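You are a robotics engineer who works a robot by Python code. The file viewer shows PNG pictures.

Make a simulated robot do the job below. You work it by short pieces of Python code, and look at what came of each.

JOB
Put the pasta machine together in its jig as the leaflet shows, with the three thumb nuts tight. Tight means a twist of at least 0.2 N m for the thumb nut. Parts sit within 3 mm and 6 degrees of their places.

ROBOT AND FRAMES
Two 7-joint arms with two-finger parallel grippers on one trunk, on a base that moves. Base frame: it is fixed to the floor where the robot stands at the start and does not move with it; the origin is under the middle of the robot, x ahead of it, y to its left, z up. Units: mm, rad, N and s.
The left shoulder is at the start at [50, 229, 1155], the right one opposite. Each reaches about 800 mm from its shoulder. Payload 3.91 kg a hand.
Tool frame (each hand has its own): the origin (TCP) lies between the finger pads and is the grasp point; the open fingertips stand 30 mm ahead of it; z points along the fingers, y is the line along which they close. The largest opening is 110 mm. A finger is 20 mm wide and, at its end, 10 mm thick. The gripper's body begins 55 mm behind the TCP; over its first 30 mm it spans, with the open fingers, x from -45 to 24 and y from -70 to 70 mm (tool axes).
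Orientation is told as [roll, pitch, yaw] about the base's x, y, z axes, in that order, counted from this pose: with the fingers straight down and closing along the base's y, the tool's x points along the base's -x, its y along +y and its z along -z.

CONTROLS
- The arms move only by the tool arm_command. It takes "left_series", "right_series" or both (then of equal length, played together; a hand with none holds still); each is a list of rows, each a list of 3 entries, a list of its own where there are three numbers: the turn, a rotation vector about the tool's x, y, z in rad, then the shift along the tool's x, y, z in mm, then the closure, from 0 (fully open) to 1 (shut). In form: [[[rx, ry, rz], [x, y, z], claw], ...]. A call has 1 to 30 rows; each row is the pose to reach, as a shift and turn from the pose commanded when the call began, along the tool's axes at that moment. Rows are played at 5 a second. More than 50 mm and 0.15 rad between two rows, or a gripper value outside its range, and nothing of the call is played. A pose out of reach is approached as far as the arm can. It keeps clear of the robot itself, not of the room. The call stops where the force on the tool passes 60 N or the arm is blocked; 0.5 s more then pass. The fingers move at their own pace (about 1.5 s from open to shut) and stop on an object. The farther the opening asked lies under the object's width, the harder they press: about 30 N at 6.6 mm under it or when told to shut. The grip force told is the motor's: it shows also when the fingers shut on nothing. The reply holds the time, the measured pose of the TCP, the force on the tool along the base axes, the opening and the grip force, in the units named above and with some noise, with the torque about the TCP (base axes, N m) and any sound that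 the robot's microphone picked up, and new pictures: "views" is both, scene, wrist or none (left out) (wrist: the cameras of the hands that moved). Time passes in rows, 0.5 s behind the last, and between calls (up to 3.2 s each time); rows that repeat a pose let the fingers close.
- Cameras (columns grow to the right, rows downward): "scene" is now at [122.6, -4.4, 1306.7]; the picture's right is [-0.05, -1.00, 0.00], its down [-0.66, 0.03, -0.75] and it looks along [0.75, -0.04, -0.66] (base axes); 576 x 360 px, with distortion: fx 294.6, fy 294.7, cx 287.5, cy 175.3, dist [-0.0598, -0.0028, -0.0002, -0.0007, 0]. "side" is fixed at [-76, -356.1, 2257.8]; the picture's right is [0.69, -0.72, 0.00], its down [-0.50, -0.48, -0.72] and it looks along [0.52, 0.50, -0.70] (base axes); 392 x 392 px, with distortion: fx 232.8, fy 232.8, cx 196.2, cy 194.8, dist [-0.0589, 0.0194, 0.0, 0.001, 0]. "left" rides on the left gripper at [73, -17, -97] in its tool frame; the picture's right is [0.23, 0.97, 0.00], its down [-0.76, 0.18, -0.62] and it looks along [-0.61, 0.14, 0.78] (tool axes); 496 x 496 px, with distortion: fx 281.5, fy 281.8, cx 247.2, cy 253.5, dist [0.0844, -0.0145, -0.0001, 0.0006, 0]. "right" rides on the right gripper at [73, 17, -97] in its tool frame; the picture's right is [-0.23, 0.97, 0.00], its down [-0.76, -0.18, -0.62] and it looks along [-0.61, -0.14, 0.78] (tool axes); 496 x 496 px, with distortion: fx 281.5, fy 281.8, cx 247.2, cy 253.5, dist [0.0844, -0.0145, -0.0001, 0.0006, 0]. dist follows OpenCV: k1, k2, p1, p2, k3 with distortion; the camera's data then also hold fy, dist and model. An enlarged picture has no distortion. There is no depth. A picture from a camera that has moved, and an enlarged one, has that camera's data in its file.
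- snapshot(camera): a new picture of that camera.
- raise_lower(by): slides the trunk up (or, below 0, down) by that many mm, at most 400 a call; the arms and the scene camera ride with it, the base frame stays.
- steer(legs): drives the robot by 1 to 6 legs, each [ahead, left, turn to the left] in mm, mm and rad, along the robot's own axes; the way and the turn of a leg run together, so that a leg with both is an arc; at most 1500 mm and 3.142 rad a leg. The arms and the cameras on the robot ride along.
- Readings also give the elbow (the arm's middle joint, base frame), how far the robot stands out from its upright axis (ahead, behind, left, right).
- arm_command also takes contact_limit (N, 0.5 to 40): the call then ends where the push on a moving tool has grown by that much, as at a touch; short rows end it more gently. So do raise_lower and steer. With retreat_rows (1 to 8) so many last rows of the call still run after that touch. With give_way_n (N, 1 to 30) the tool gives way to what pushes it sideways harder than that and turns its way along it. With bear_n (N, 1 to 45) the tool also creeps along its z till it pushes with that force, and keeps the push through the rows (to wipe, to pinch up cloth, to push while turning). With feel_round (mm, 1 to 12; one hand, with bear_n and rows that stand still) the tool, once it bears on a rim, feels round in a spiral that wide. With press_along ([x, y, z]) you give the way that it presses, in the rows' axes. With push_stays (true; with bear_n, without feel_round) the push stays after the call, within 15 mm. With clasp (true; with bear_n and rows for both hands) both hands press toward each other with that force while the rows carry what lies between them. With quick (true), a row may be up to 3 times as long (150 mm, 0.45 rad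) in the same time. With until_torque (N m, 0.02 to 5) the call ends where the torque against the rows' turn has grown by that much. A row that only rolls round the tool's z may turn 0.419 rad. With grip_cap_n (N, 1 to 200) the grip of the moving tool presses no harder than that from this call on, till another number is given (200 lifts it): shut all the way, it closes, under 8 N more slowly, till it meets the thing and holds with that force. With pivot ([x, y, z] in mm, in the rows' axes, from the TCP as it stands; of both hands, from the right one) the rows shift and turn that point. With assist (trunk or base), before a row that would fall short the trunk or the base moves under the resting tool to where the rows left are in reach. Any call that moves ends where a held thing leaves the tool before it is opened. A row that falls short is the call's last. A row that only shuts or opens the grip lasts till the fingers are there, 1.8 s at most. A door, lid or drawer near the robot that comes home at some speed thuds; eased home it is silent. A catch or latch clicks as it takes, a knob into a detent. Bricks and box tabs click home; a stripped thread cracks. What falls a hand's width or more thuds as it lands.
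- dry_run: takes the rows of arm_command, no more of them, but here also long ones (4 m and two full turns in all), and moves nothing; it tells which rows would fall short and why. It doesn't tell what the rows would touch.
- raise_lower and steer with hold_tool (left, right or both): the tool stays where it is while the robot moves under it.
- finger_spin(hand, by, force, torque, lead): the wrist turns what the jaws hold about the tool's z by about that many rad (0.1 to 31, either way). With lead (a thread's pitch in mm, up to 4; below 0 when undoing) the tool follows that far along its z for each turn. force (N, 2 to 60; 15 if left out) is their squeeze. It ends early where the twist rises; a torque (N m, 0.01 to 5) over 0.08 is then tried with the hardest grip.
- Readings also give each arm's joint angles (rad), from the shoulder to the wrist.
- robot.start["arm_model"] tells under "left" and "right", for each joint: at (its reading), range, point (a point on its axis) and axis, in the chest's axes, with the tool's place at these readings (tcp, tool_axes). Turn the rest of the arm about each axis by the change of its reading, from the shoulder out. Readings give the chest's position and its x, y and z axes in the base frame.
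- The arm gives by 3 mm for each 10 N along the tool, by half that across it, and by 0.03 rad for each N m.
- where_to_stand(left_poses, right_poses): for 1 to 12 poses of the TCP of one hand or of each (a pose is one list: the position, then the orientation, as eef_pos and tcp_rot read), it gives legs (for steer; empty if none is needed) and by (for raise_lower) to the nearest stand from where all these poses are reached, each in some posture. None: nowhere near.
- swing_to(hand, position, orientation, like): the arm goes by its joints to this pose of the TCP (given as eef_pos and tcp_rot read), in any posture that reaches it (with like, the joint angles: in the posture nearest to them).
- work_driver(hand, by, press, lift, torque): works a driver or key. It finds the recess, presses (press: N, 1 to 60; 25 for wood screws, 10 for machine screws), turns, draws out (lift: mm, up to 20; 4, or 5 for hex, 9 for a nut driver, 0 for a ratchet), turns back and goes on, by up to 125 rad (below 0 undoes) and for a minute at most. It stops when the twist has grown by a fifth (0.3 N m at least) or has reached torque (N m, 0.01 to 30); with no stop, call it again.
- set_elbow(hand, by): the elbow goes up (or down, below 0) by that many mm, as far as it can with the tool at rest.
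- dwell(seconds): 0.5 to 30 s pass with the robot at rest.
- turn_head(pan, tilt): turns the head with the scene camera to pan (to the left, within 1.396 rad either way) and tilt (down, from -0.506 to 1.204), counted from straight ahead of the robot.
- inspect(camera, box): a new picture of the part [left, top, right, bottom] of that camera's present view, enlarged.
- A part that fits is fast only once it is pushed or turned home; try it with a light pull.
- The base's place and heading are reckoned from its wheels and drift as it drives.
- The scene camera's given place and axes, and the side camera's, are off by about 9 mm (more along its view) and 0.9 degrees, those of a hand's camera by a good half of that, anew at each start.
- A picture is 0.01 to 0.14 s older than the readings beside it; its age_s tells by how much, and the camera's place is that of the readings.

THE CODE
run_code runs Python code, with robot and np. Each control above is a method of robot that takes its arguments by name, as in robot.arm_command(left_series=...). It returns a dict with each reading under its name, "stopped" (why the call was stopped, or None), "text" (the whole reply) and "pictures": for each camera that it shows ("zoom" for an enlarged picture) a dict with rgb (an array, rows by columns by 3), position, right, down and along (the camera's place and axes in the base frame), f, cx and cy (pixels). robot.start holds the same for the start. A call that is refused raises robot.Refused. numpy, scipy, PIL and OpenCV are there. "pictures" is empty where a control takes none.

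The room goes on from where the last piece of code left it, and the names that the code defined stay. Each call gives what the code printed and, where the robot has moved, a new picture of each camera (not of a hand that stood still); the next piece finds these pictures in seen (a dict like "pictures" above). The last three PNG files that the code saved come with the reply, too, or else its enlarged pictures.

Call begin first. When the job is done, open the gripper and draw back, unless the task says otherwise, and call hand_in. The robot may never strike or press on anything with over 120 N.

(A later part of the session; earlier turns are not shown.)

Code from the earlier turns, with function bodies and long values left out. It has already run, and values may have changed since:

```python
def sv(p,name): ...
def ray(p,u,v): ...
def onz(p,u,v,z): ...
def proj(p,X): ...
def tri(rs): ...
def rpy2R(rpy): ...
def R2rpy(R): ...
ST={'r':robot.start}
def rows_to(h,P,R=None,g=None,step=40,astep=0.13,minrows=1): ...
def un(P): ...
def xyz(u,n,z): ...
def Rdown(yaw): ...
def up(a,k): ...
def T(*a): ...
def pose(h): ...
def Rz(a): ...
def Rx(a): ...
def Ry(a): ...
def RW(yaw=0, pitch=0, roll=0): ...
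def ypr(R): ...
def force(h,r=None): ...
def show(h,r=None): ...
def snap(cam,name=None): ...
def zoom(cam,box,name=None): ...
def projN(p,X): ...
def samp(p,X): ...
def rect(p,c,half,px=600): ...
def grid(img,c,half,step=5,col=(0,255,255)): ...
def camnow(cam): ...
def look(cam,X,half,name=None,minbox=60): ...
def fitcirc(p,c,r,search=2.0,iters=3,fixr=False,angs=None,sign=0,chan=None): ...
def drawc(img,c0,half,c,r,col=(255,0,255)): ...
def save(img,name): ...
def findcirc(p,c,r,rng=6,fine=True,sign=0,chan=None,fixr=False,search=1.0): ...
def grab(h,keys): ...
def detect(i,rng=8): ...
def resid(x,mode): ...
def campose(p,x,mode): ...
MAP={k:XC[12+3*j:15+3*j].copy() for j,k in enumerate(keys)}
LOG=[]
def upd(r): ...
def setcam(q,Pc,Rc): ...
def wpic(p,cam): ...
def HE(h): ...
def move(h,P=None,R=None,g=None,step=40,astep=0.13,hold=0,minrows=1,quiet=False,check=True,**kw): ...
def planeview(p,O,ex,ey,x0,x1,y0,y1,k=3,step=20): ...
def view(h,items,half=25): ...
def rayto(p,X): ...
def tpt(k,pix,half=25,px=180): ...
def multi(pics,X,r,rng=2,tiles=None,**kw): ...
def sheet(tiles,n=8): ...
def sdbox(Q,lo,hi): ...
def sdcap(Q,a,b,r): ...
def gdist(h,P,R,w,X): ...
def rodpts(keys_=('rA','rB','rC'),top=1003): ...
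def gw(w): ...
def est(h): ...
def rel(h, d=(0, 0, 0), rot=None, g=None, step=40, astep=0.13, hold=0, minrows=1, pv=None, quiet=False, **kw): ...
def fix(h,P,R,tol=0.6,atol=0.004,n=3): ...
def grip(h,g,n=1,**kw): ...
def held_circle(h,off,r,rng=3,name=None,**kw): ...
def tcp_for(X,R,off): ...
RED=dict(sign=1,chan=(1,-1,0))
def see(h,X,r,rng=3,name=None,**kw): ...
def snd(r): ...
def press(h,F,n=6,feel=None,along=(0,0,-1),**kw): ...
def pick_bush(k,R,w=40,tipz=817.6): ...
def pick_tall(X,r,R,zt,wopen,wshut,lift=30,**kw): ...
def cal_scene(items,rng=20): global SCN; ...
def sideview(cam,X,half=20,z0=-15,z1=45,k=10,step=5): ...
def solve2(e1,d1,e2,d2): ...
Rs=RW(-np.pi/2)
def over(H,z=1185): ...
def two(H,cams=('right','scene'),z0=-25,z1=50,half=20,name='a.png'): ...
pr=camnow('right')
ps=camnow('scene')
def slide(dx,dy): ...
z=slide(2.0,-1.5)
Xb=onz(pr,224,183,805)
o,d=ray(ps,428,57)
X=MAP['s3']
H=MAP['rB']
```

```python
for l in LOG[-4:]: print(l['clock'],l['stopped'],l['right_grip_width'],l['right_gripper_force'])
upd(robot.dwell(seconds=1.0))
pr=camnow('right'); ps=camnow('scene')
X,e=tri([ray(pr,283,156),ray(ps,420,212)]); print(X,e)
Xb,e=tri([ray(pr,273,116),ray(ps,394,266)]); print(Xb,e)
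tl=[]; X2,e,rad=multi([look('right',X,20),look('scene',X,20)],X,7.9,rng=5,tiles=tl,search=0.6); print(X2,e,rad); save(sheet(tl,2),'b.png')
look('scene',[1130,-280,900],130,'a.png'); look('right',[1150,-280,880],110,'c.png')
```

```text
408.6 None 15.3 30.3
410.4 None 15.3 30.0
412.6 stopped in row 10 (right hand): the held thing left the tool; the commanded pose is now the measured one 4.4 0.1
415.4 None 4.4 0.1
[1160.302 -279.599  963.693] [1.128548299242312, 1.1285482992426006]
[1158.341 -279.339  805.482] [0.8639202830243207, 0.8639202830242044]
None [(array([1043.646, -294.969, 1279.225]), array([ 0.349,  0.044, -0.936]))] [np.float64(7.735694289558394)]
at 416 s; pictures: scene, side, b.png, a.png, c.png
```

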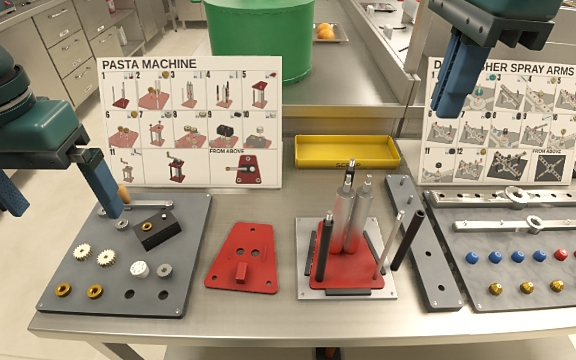

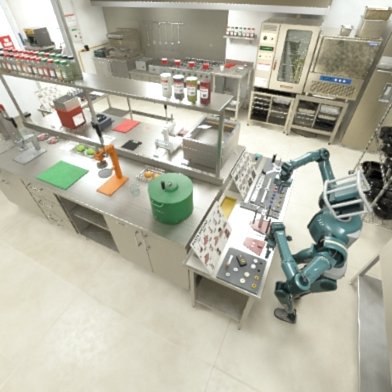

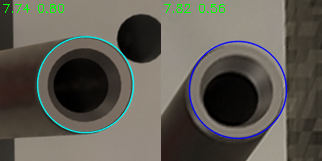

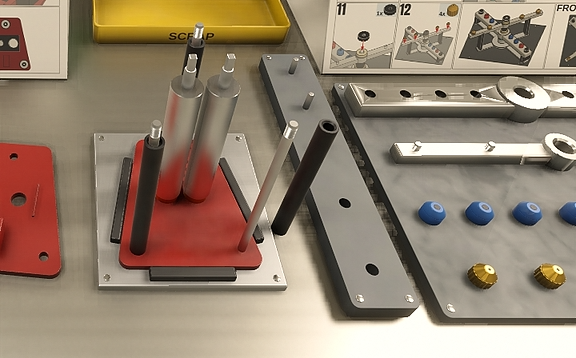

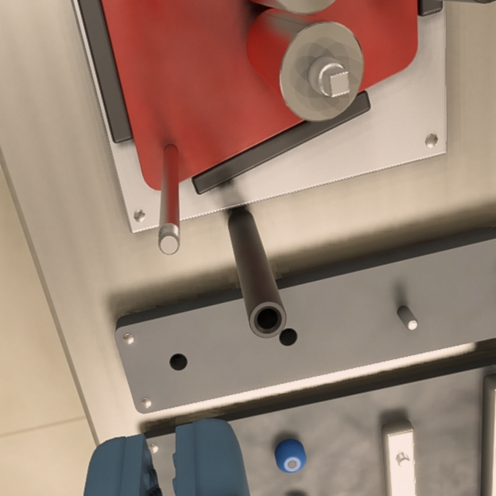

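```python
X=np.array([1160,-279.5,965.])
move('right',[X[0],X[1],1120],Rs,g=gw(44),hold=2)
move('right',[X[0],X[1],1050],Rs,hold=2)
offs,Rg=pick_tall(X,7.9,Rs,962,44,0,lift=30)
r=rel('right',[0,0,200],step=15)
```

```text
right pos [1158.7 -280.7 1117.8] ypr [-1.57   0.002  0.001] F [ 0.4 -0.3 -0.2] T [-0.01  0.04 -0.01] w 44.4 gf 0.1 stop None
right pos [1159.7 -278.8 1051. ] ypr [-1.569 -0.005  0.   ] F [ 1.  -0.6  0.4] T [ 0.03 -0.01  0.01] w 44.4 gf 0.0 stop None
see [1159.32 -280.52  965.  ] 7.85 0.6 d [-0.68 -1.02  0.  ]
right pos [1161.  -280.2  961.4] ypr [-1.58   0.003  0.   ] F [-0.   1.3  0.1] T [0.02 0.02 0.  ] w 44.4 gf 0.0 stop None
see [1159.81 -280.12  965.  ] 7.41 0.93 d [-0.19 -0.62  0.  ]
rel [-0.659  0.412  3.168] [-1.579  0.004 -0.   ]
right pos [1158.5 -281.4  961.9] ypr [-1.58   0.003  0.   ] F [-0.5  0.3  0.4] T [-0.04 -0.02  0.  ] w 44.4 gf 0.0 stop None
right pos [1158.6 -280.9  961.7] ypr [-1.58   0.003  0.   ] F [ 0.9  0.7 -0.5] T [-0.01 -0.01 -0.01] w 15.0 gf 30.8 stop None
see [1159.69 -280.5   965.  ] 7.4 0.76 d [-0.31 -1.    0.  ]
off [-0.909  0.098 -3.059] axis in tool [0.003 0.    1.   ]
right pos [1160.2 -280.3  993.1] ypr [-1.58   0.003  0.   ] F [-0.5 -0.5 -0.3] T [ 0.02 -0.01  0.02] w 15.0 gf 30.3 stop None
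right pos [1157.9 -280.4 1191.8] ypr [-1.58   0.003  0.   ] F [ 0.1 -0.4 -0.9] T [ 0.03 -0.02 -0.01] w 15.0 gf 30.0 stop None
at 431 s; pictures: scene, right, side, b.png
```

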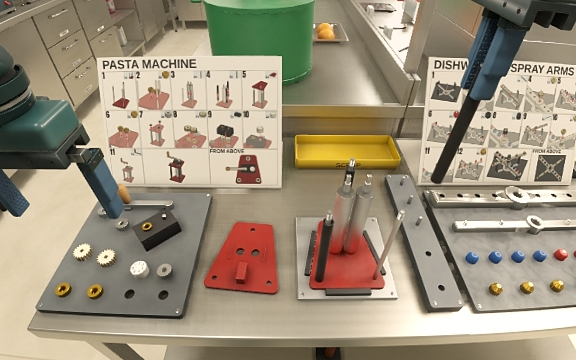

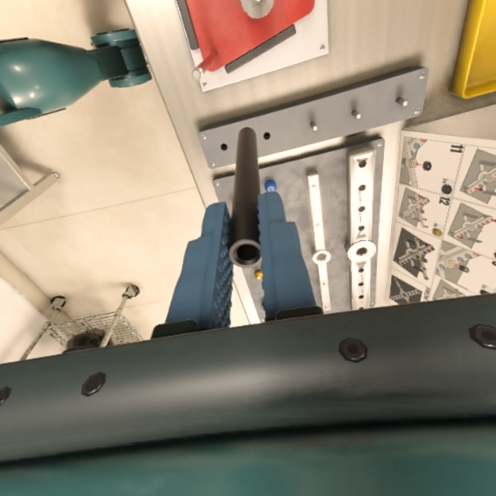

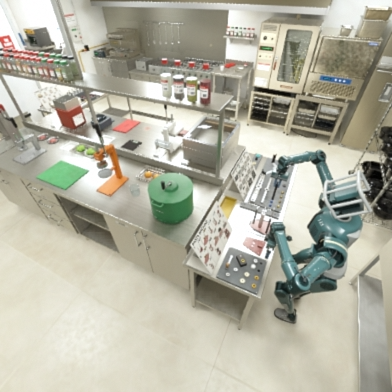

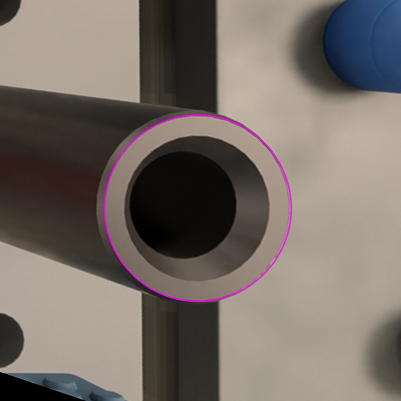

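```python
H=MAP['rB']; P,R=est('right')
r=rel('right',[H[0]-P[0],H[1]-P[1],1186-P[2]],step=8,hold=2); e=two(H)
```

```text
right pos [1113.  -312.7 1186.3] ypr [-1.58   0.003  0.   ] F [-0.3  0.5 -0.1] T [-0.01 -0.04 -0.01] w 15.0 gf 30.0 stop None
[array([-0.226, -0.974,  0.   ]), array([ 0.859, -0.512,  0.   ])]
at 433 s; pictures: scene, right, side, a.png
```

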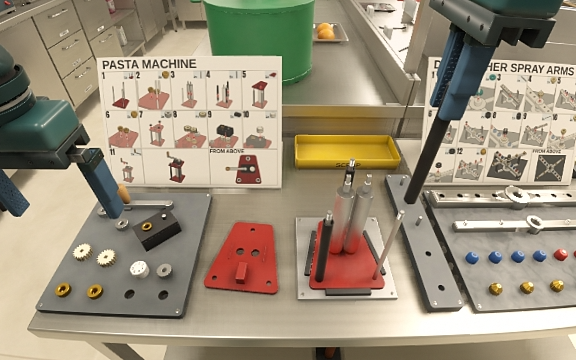

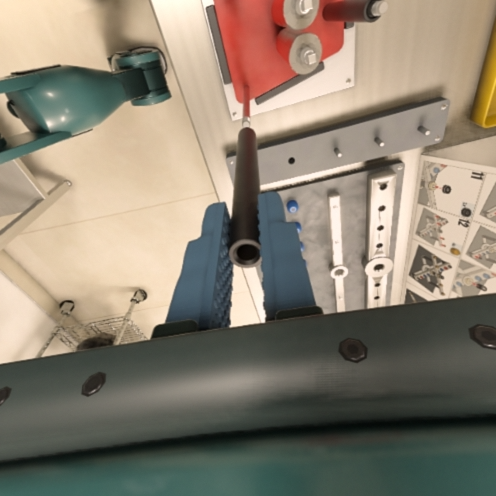

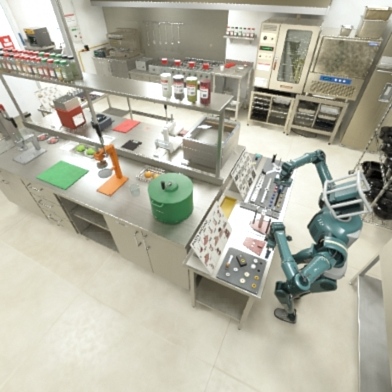

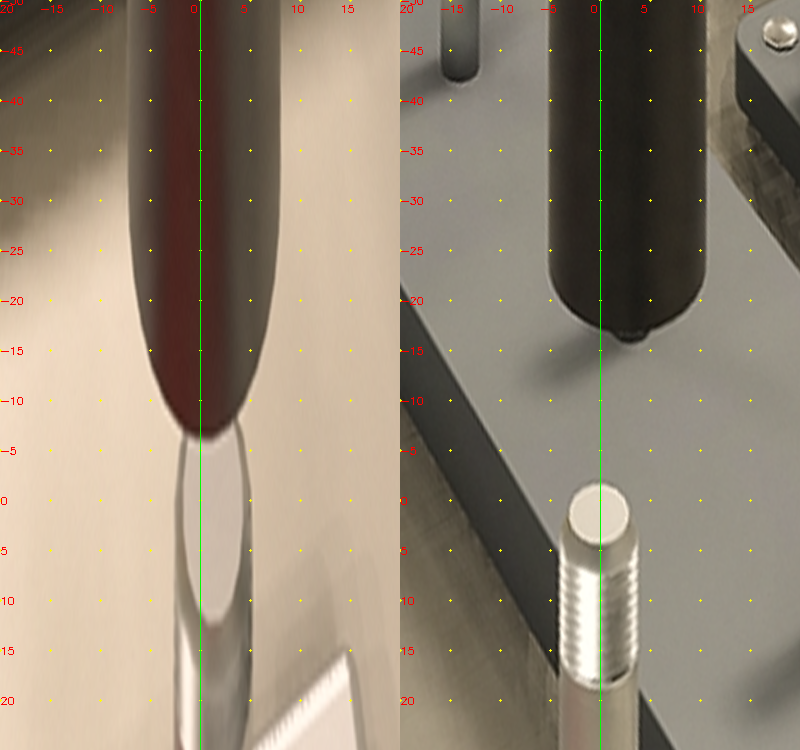

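```python
rel('right',[-1.0,-0.2,-8],[0,0.015,0],step=4,hold=2); e=two(H)
```

```text
right pos [1113.5 -312.1 1179.6] ypr [-1.579 -0.017  0.   ] F [-0.8  0.5 -0.7] T [-0.01 -0.02 -0.03] w 15.0 gf 30.2 stop None
[array([-0.235, -0.972,  0.   ]), array([ 0.859, -0.512,  0.   ])]
at 434 s; pictures: scene, right, side, a.png
```

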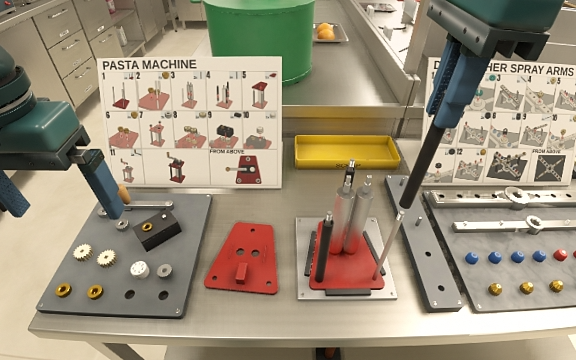

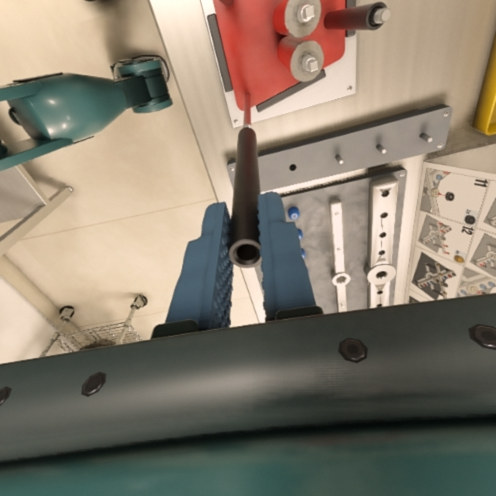

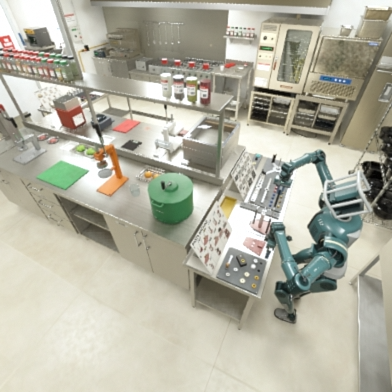

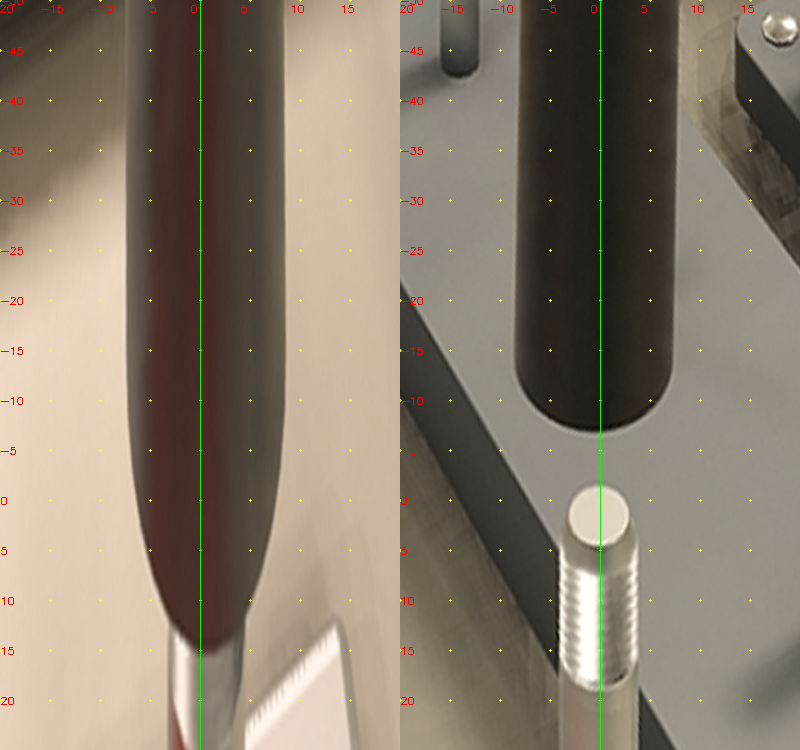

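```python
P,R=pose('right')
rel('right',[0.4,0,0],[0,-0.011,0],pv=P-[0,0,160],hold=2)
r=rel('right',[0,0,-38],step=2.5,contact_limit=5); snd(r)
if not r['stopped']:
    r=rel('right',[0,0,-150],step=8,contact_limit=7); snd(r)
if not r['stopped']:
    r=rel('right',[0,0,-22],step=2,contact_limit=7); snd(r)
if pose('right')[0][2]<981:
    grip('right',gw(28),2)
    rel('right',[0,0,110],step=10,contact_limit=5,hold=1)
look('scene',[1060,-270,900],130,'a.png')
```

```text
right pos [1110.9 -312.1 1178.2] ypr [-1.578 -0.007 -0.   ] F [ 0.7  0.3 -1. ] T [-0.01  0.02 -0.02] w 15.0 gf 30.2 stop None
right pos [1111.2 -311.9 1139.6] ypr [-1.58  -0.005  0.   ] F [-0.3 -0.7 -0.6] T [-0.02  0.01  0.01] w 15.0 gf 30.1 stop None
right pos [1110.8 -312.6  989.6] ypr [-1.58  -0.005  0.   ] F [-1.6 -0.5 -0.4] T [-0.02  0.04  0.05] w 15.0 gf 30.1 stop None
right pos [1110.8 -311.5  980. ] ypr [-1.578 -0.006  0.   ] F [-2.6 -0.6 -0.4] T [-0.01 -0.06 -0.02] w 15.0 gf 30.2 stop stopped in row 8 (right hand): the force on the tool changed by as much as was asked; the commanded pose now lies on the row's line, as far along as the tool got
  > stopped in row 8 (right hand): the force on the tool changed by as much as was asked; the commanded pose now lies on the row's line, as far along as the tool got
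right pos [1111.4 -312.5  978.8] ypr [-1.578 -0.006  0.   ] F [-0.2  0.9  0.1] T [0.01 0.02 0.01] w 27.4 gf 0.1 stop None
right pos [1111.8 -312.1 1089.6] ypr [-1.578 -0.006  0.   ] F [-0.2 -0.4 -0.8] T [ 0.   -0.02  0.01] w 27.4 gf 0.1 stop None
at 453 s; pictures: scene, right, side, a.png
```

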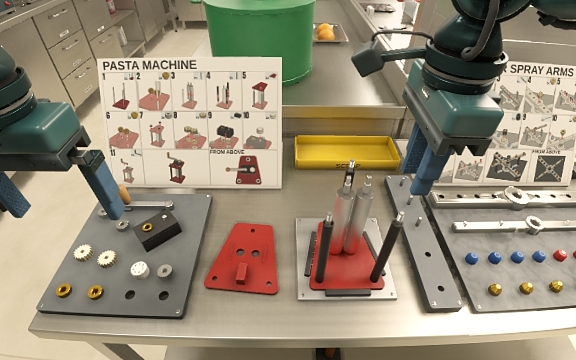

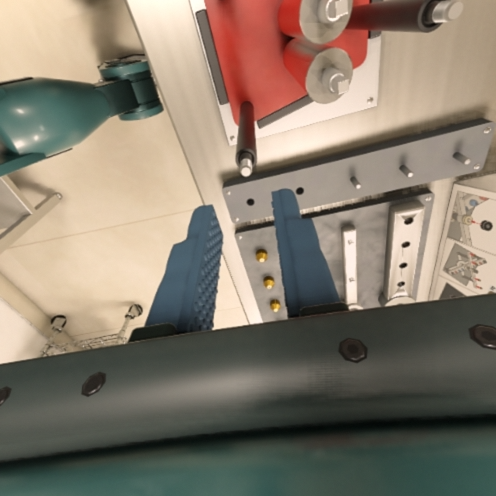

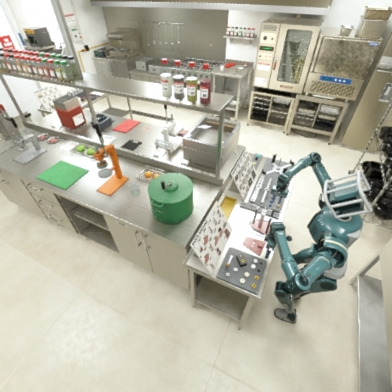

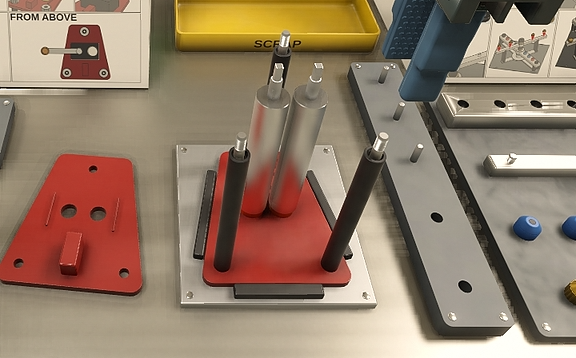

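```python
VW=[]
IT={'rA':MAP['rA']+[1.5,0,0],'rB':MAP['rB'],'rC':MAP['rC'],'qL':[1046.5,-252.4,1013],'qR':[1076.5,-252.1,1013]}
for P,a in [([1075,-275,1140],(0,0,0)),([1100,-265,1140],(-1.2,0,0)),([1050,-290,1150],(0.6,-0.1,0))]:
    move('right',P,RW(*a),g=0); o=view('right',IT,14)
tl=[]
for k in['rA','rB','rC']:
    X,e,rad=multi([v[k] for v in VW if k in v],IT[k],3,tiles=tl,search=0.6,rng=3); print(k,X,e,rad)
    for v in VW:
        if k in v: print('   ',findcirc(v[k],[*IT[k][:2],1002.7],3,3,search=0.6)[0].round(2))
    if X is not None: MAP[k]=X
save(sheet(tl,9),'a.png')
save(np.vstack([np.hstack([grid(rect(v[k],IT[k],8,320),IT[k],8,2,(255,0,0)) for v in VW]) for k in('qL','qR')]),'b.png')
move('right',[1280,-350,1150],RW())
```

```text
right pos [1074.  -274.9 1140.1] ypr [ 0.003 -0.005 -0.001] F [-0.2  0.4  0. ] T [ 0.03 -0.01  0.  ] w 110.1 gf 0.0 stop None
right pos [1100.2 -264.3 1140.9] ypr [-1.206 -0.001  0.001] F [-0.7  0.1 -0.7] T [-0.01 -0.04  0.04] w 110.1 gf 0.0 stop None
right pos [1050.1 -290.5 1148.9] ypr [ 0.604 -0.1   -0.001] F [ 0.5 -0.1  0. ] T [ 0.02 -0.03  0.03] w 110.1 gf 0.0 stop None
rA [1014.588 -314.466 1013.365] [0.21 0.21] [2.98 2.97]
    [1012.45 -313.25 1002.7 ]
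    [1012.12 -312.69 1002.7 ]
rB [1111.937 -311.788 1004.254] [0.51 0.65 0.5 ] [3.09 2.99 2.96]
    [1112.22 -312.08 1002.7 ]
    [1113.09 -311.72 1002.7 ]
    [1111.72 -311.4  1002.7 ]
rC [1061.055 -199.471 1003.628] [0.49 0.75 0.56] [2.95 2.94 2.94]
    [1061.   -199.47 1002.7 ]
    [1061.84 -198.74 1002.7 ]
    [1060.46 -198.83 1002.7 ]
right pos [1278.3 -350.5 1148.4] ypr [0.001 0.004 0.002] F [ 0.1 -0.6  0.2] T [ 0.   -0.03 -0.03] w 110.1 gf 0.0 stop None
at 465 s; pictures: scene, right, side, a.png, b.png
```

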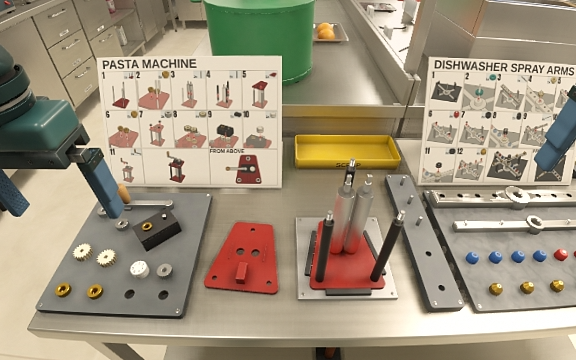

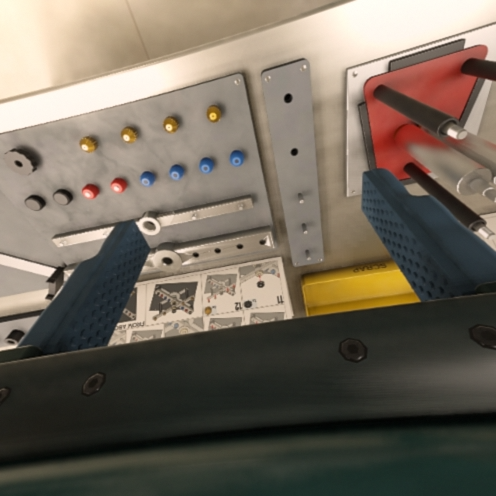

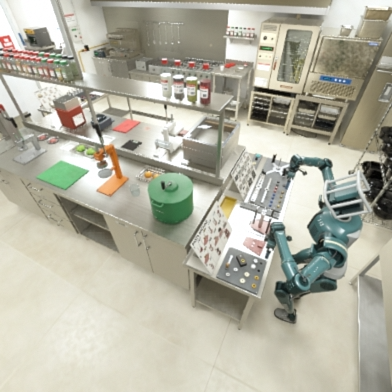

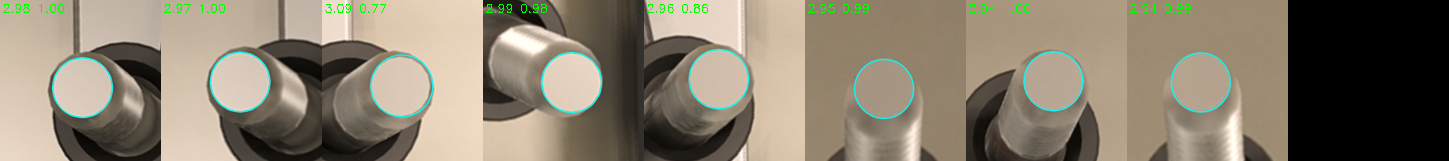

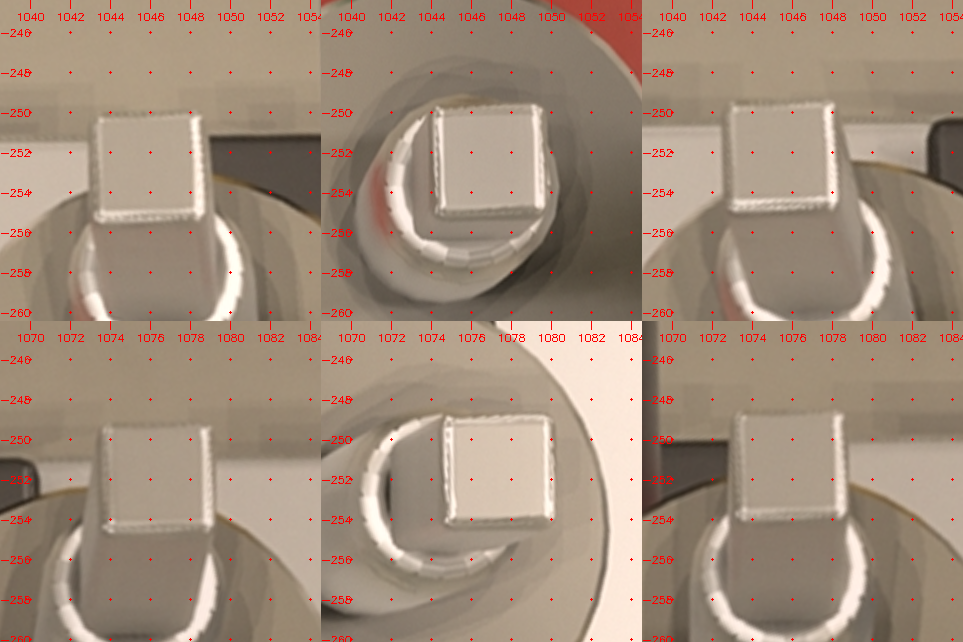

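```python
MAP['rA']=np.array([1012.3,-313.0,1003]);MAP['rB']=np.array([1112.0,-311.7,1003]);MAP['rC']=np.array([1060.8,-199.1,1003])
Rp=RW(-0.084); G=np.array([874.4,-294.2,841.])
move('left',G+[0,0,150],Rp,g=gw(36))
move('left',G+[0,0,45],Rp,hold=2)
fix('left',G+[0,0,45],Rp)
c2=see('left',MAP['t2'],4.6,**RED);c3=see('left',MAP['t3'],4.6,**RED)
X=np.array([874,-300,827.]);p=look('left',X,35); save(grid(rect(p,X,30,600),X,30,5),'a.png')
p=look('scene',X,35); save(grid(rect(p,X,30,600),X,30,5),'b.png')
print(est('left')[0])
```

```text
left pos [ 876.6 -296.1  991.8] ypr [-0.084 -0.001 -0.003] F [-0.2  0.1  0.1] T [0.01 0.05 0.03] w 35.7 gf 0.1 stop None
left pos [ 872.5 -292.3  885.9] ypr [-0.086 -0.001 -0.001] F [ 0.8 -0.8 -0.8] T [-0.   -0.01  0.01] w 35.7 gf 0.1 stop None
fix left [ 876.  -293.5  886.3] [-0.084 -0.    -0.001] err [1.6 0.7 0.3]
see [ 823.77 -308.84  808.71] 4.7 0.98 d [0.79 0.04 0.  ]
see [ 923.32 -317.44  808.86] 4.7 1.0 d [ 0.65 -0.09  0.  ]
[ 875.967 -293.521  886.306]
at 469 s; pictures: scene, left, side, a.png, b.png
```

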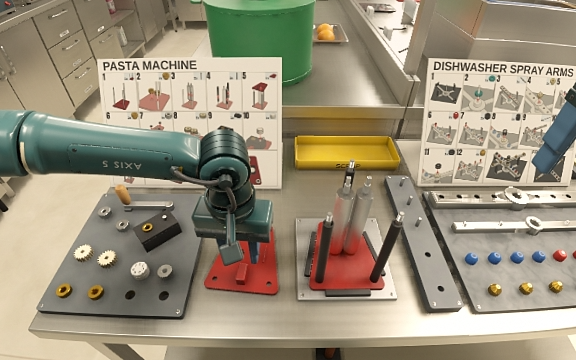

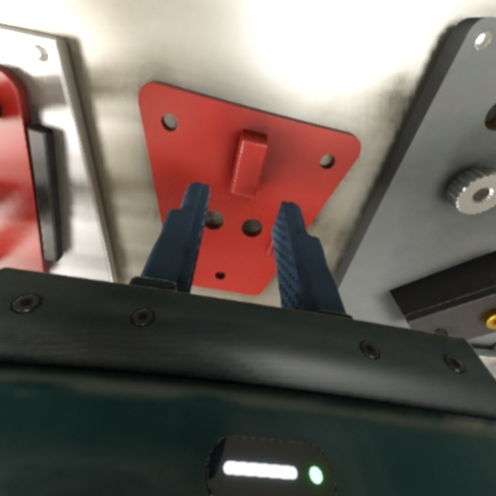

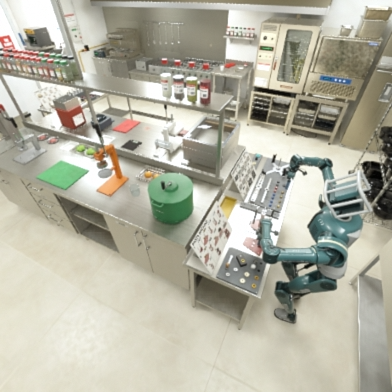

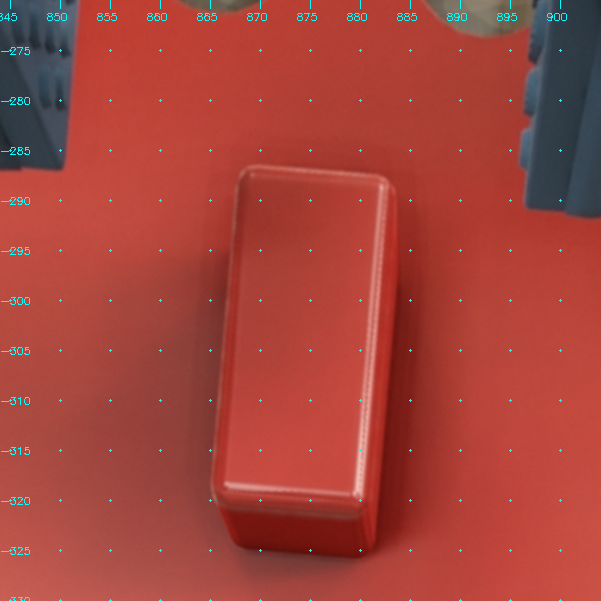

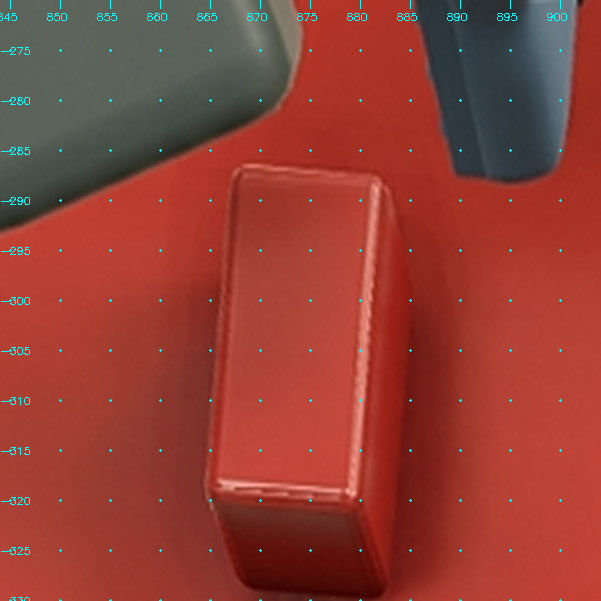

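```python
P,R=est('left')
rel('left',[874.8-P[0],-298-P[1],0],hold=1,quiet=True)
rel('left',[0,0,841-P[2]],step=5,contact_limit=4,hold=1)
P,R=est('left'); c2=see('left',MAP['t2'],4.6,**RED);c3=see('left',MAP['t3'],4.6,**RED); print(P,ypr(R))
grip('left',1.0,3)
P,R=est('left'); c2=see('left',MAP['t2'],4.6,**RED);c3=see('left',MAP['t3'],4.6,**RED)
o2=R.T@(c2-P);o3=R.T@(c3-P); Rgp=R.copy(); print(o2,o3,P,ypr(R))
r=rel('left',[0,0,25],step=3,hold=4); snd(r)
h2=held_circle('left',o2,4.6,**RED);h3=held_circle('left',o3,4.6,**RED)
look('scene',[878,-260,835],90,'a.png')
```

```text
left pos [ 874.6 -298.   840.4] ypr [-0.084 -0.002 -0.   ] F [-0.2 -0.5 -0.6] T [-0.02  0.02  0.01] w 35.7 gf 0.0 stop None
see [ 822.97 -309.24  808.71] 4.7 0.79 d [-0.01 -0.37  0.  ]
see [ 922.08 -317.75  808.86] 4.66 0.93 d [-0.58 -0.41  0.  ]
[ 874.119 -298.46   840.045] [-0.084 -0.001  0.   ]
left pos [ 874.4 -297.9  840.3] ypr [-0.084 -0.002  0.002] F [-0.2 -0.6 -1. ] T [0.02 0.08 0.  ] w 15.7 gf 30.1 stop None
see [ 823.61 -309.4   808.71] 4.69 0.88 d [ 0.63 -0.52  0.  ]
see [ 922.84 -317.47  808.86] 4.67 0.92 d [ 0.17 -0.12  0.  ]
[15.114 49.198 31.344] [ 14.884 -50.359  31.031] [ 873.948 -298.406  839.954] [-0.083 -0.001  0.002]
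left pos [ 873.6 -298.1  865.8] ypr [-0.084  0.     0.002] F [-0.2 -0.2 -2.9] T [-0.09  0.01  0.  ] w 15.7 gf 30.4 stop None
held [15.15 49.33 31.34] 4.78 0.7583333333333333
held [ 14.86 -50.39  31.03] 4.74 0.7416666666666667
at 476 s; pictures: scene, left, side, a.png
```

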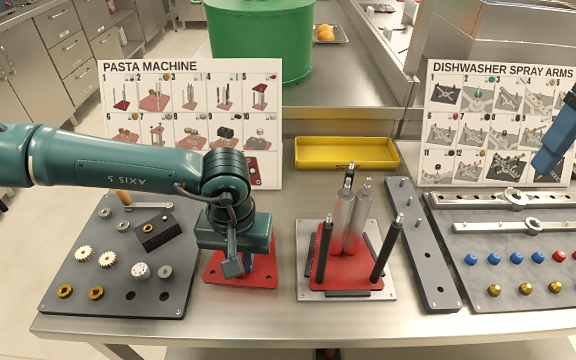

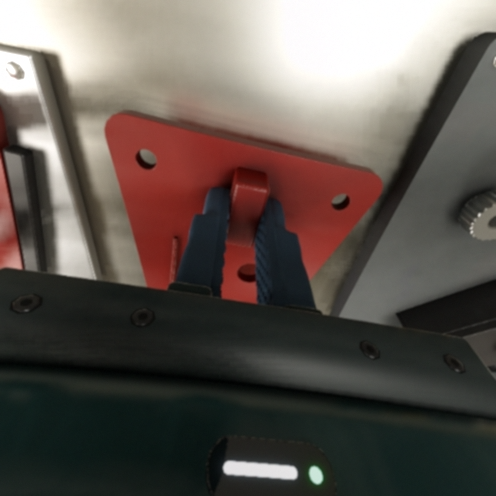

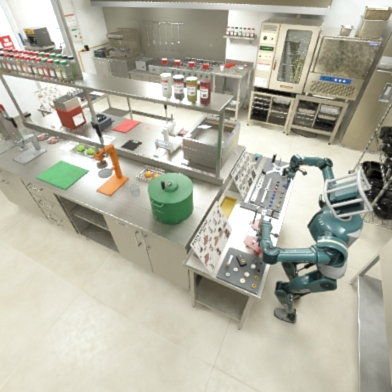

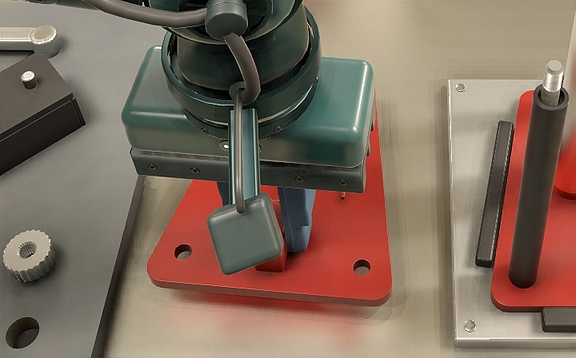

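```python
def chk(r):
    if r['stopped']: raise Exception(r['stopped'])
    return r
chk(rel('left',[0,0,205],step=15))
om=(h2+h3)/2; AB=(MAP['rA']+MAP['rB'])/2
Rp=Rz(0.0125+0.083)@Rgp
Pt=np.array([AB[0],AB[1],1034])-Rp@om; print(Pt)
chk(move('left',Pt+[0,32,0],Rp,step=15,hold=2))
def plate_err():
    P,R=est('left'); a=see('left',MAP['rA'],3,search=0.6);b=see('left',MAP['rB'],3,search=0.6)
    ha=P+R@held_circle('left',h2,4.6,**RED); hb=P+R@held_circle('left',h3,4.6,**RED)
    d=((a+b)-(ha+hb))/2; ang=np.arctan2(*(b-a)[1::-1])-np.arctan2(*(hb-ha)[1::-1])
    print('d',d,'ang',ang,'spans',np.linalg.norm(b-a),np.linalg.norm(hb-ha),'ypr',ypr(R)); return d,ang,(ha+hb)/2
d,ang,pv=plate_err()
```

```text
left pos [ 875.3 -298.3 1071.3] ypr [-0.084 -0.002  0.002] F [-0.2  0.5 -3.8] T [-0.09  0.02  0.04] w 15.7 gf 30.3 stop None
[1061.489 -297.315 1065.172]
left pos [1059.8 -265.3 1063.5] ypr [0.008 0.    0.001] F [-0.4 -0.4 -3.1] T [-0.09 -0.02  0.01] w 15.7 gf 30.1 stop None
see [1012.68 -313.71 1003.  ] 3.01 0.74 d [ 0.38 -0.71  0.  ]
see [1111.57 -312.86 1003.  ] 2.94 0.92 d [-0.43 -1.16  0.  ]
held [15.1  49.23 31.34] 4.72 0.9083333333333333
held [ 14.89 -50.35  31.03] 4.7 0.8416666666666667
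d [  1.769 -32.949 -29.926] ang -0.0030278995736329056 spans 98.89444763465389 99.57705218855993 ypr [0.01  0.    0.001]
at 483 s; pictures: scene, left, side, 959_zoom.png, 960_zoom.png, 961_zoom.png
```

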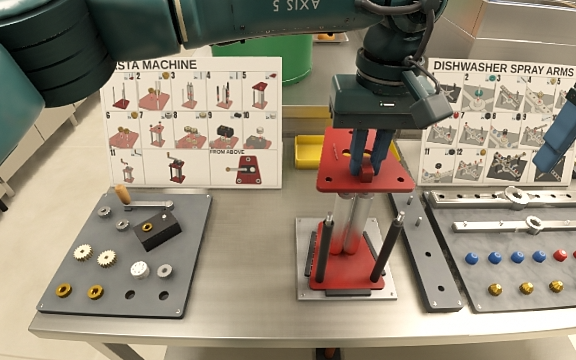

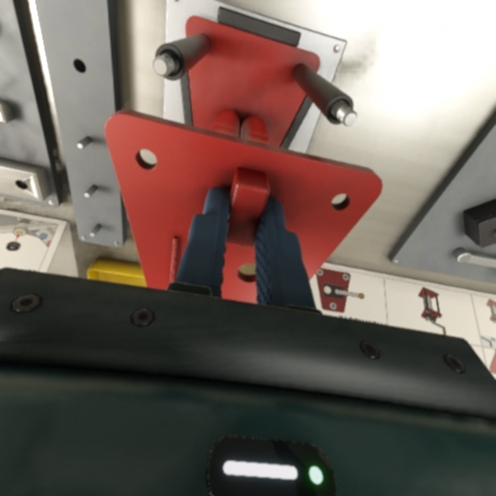

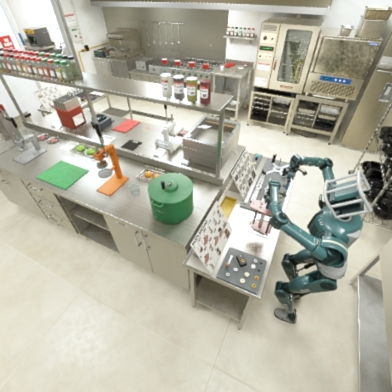

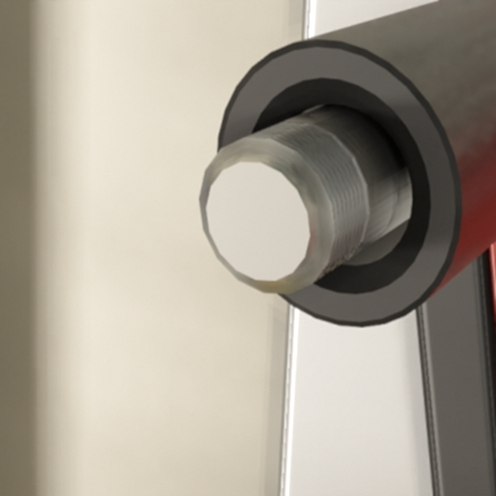

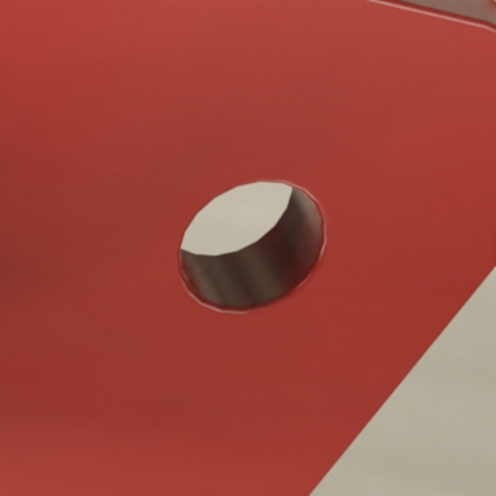

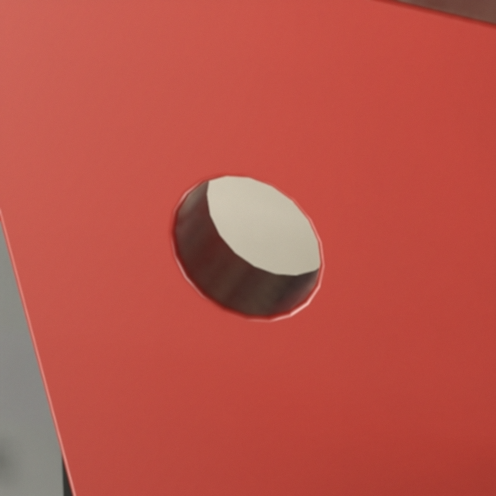

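```python
chk(rel('left',[d[0],d[1],0],step=8,hold=2))
chk(rel('left',[0,0,-20],step=2.5,contact_limit=3,hold=1))
def holes_view(name='a.png',z=1001.7):
    P,R=est('left'); out=[]
    for hh in(h2,h3):
        X=P+R@hh; p=look('left',X,14); X2=np.array([X[0],X[1],z]); im=rect(p,X2,10,500); drawc(im,X2,10,X2,3,(0,255,0)); out.append(im)
        p=look('scene',X,14)
    print(P+R@om,ypr(R)); save(np.hstack(out),name)
holes_view()
look('scene',[1061,-300,1005],70,'b.png')
```

```text
left pos [1062.4 -299.6 1062.7] ypr [0.008 0.    0.001] F [-0.7  0.6 -2.9] T [-0.07  0.02 -0.02] w 15.7 gf 30.4 stop None
left pos [1062.6 -299.1 1044.5] ypr [0.008 0.    0.001] F [-0.2  0.6 -3.7] T [-0.1  -0.01  0.  ] w 15.7 gf 30.3 stop None
[1062.737 -314.35  1013.209] [ 0.009 -0.     0.002]
at 486 s; pictures: scene, left, side, a.png, b.png
```

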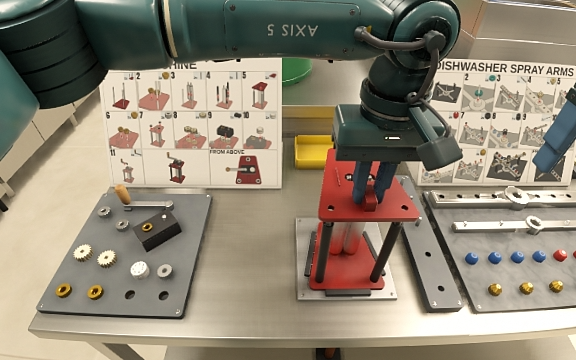

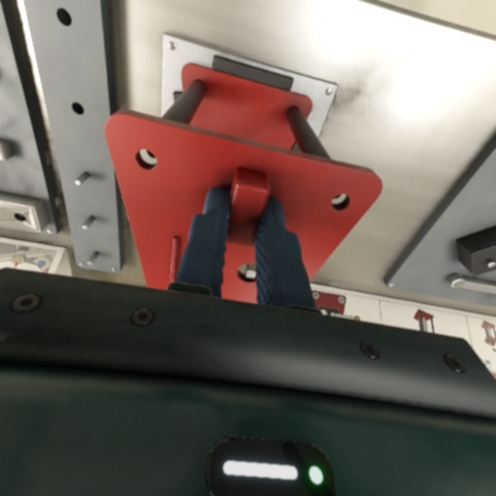

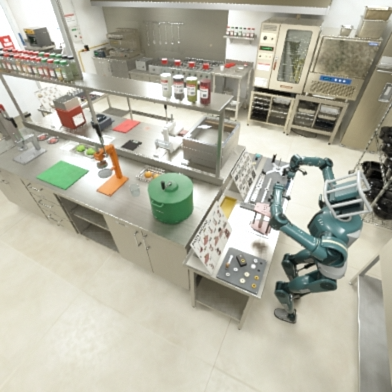

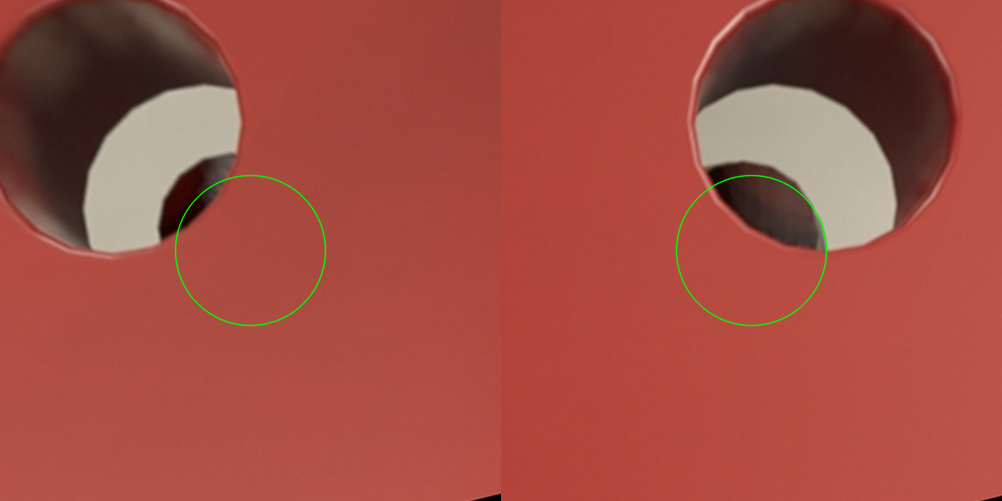

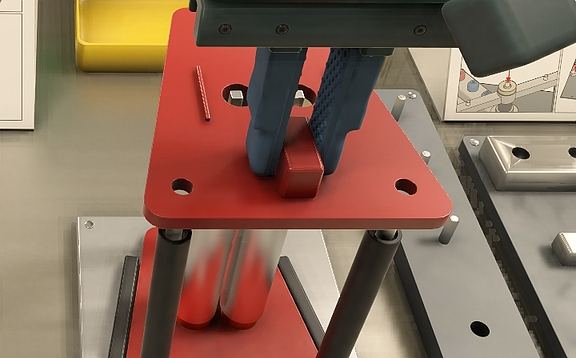

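```python
chk(rel('left',[-0.45,0.8,0],hold=1))
r=rel('left',[0,0,-28],step=1.2,contact_limit=5); snd(r)
P,R=est('left'); print(P+R@om)
look('scene',[1061,-280,995],70,'b.png')
```

```text
left pos [1062.  -297.9 1043.4] ypr [0.008 0.    0.001] F [-0.5 -0.5 -3.5] T [-0.08  0.01  0.  ] w 15.7 gf 30.3 stop None
left pos [1062.2 -298.1 1027.7] ypr [ 0.008  0.    -0.001] F [ 0.1 -0.7 -2. ] T [-0.16 -0.09 -0.03] w 15.7 gf 30.2 stop stopped in row 18 (left hand): the force on the tool changed by as much as was asked; the commanded pose now lies on the row's line, as far along as the tool got
  > stopped in row 18 (left hand): the force on the tool changed by as much as was asked; the commanded pose now lies on the row's line, as far along as the tool got
[1062.92  -313.517  996.821]
at 491 s; pictures: scene, left, side, b.png
```

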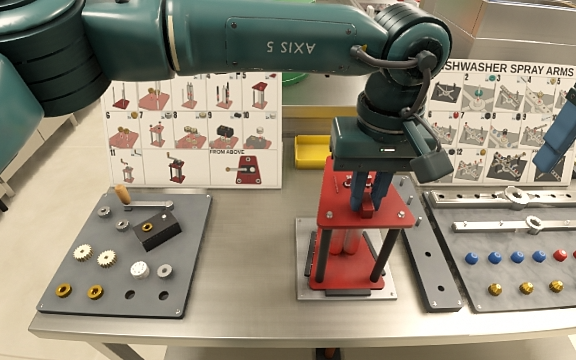

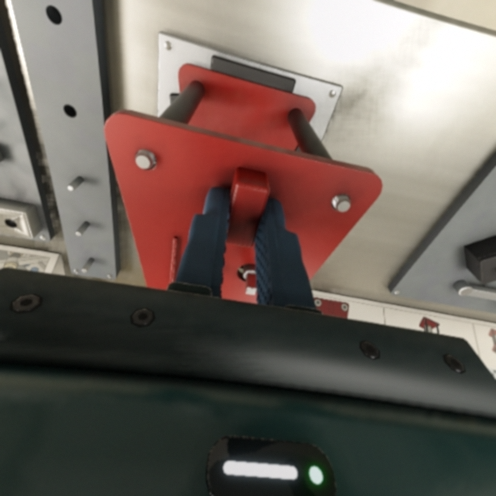

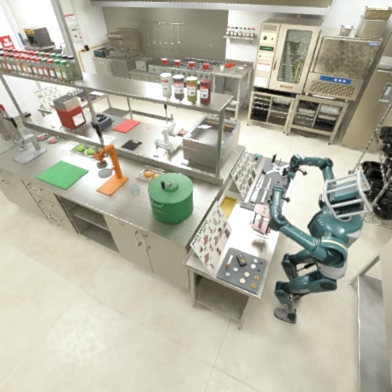

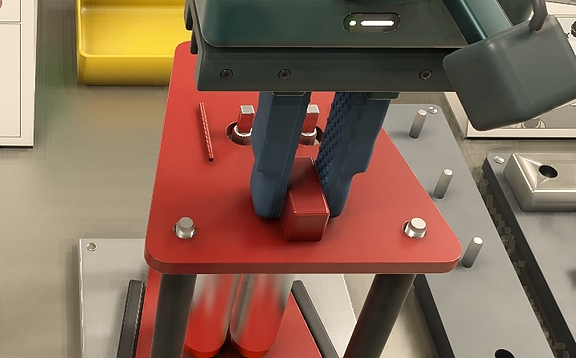

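```python
def holes_view2(name='a.png'):
    P,R=est('left'); out=[]
    for hh in(h2,h3):
        X=P+R@hh; p=look('left',X,14); c,r_,q,_=findcirc(p,[X[0],X[1],1001.7],3,3,search=0.5); print('rod-hole',(c-X).round(2),round(r_,2),q)
        im=rect(p,X,10,500); drawc(im,X,10,X,4.7,(0,255,0)); out.append(im)
    print(P+R@om,ypr(R)); save(np.hstack(out),name)
upd(robot.dwell(seconds=1)); show('left')
holes_view2()
```

```text
left pos [1062.2 -298.1 1027.7] ypr [ 0.008  0.    -0.001] F [-0.6  1.2 -1.6] T [-0.12 -0.06  0.  ] w 15.7 gf 29.9 stop None
rod-hole [-0.04 -0.25  5.07] 2.98 1.0
rod-hole [ 0.22 -0.54  4.68] 2.99 1.0
[1062.916 -313.51   996.825] [ 0.009 -0.    -0.001]
at 492 s; pictures: scene, side, a.png
```

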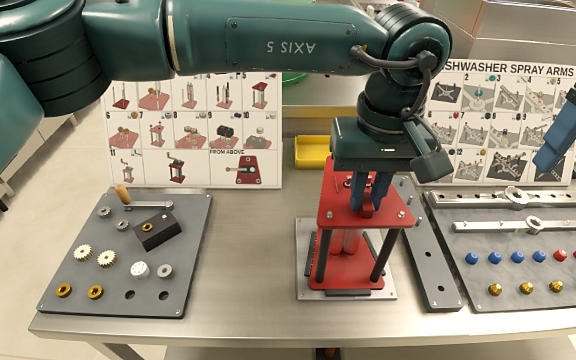

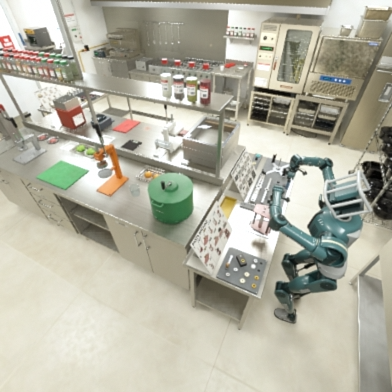

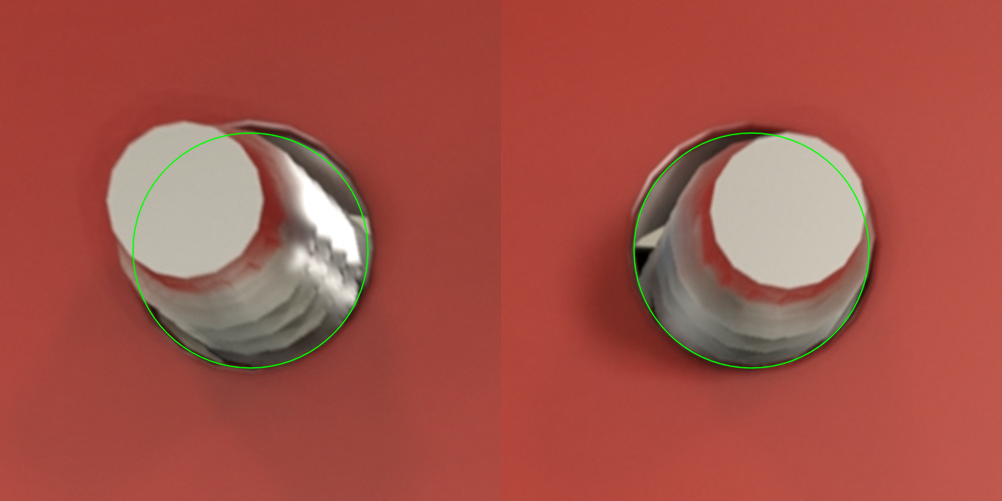

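```python
rel('left',[0.15,-0.6,0.8],hold=2)
r=rel('left',[0,0,-12],step=1.0,contact_limit=6); snd(r)
holes_view2()
```

```text
left pos [1062.7 -298.9 1027.6] ypr [0.008 0.    0.003] F [-1.3 -1.  -3.7] T [-0.08 -0.01 -0.01] w 15.7 gf 29.6 stop None
left pos [1063.2 -299.  1020.1] ypr [0.008 0.001 0.001] F [-0.1  0.  -2.3] T [-0.03  0.01 -0.01] w 15.7 gf 30.7 stop stopped in row 12 (left hand): the force on the tool changed by as much as was asked; the commanded pose now lies on the row's line, as far along as the tool got
  > stopped in row 12 (left hand): the force on the tool changed by as much as was asked; the commanded pose now lies on the row's line, as far along as the tool got
rod-hole [-0.82  0.6  12.81] 2.98 0.95
rod-hole [-0.49  0.36 12.64] 2.98 0.9916666666666667
[1063.607 -314.541  988.974] [0.009 0.002 0.001]
at 496 s; pictures: scene, left, side, a.png
```

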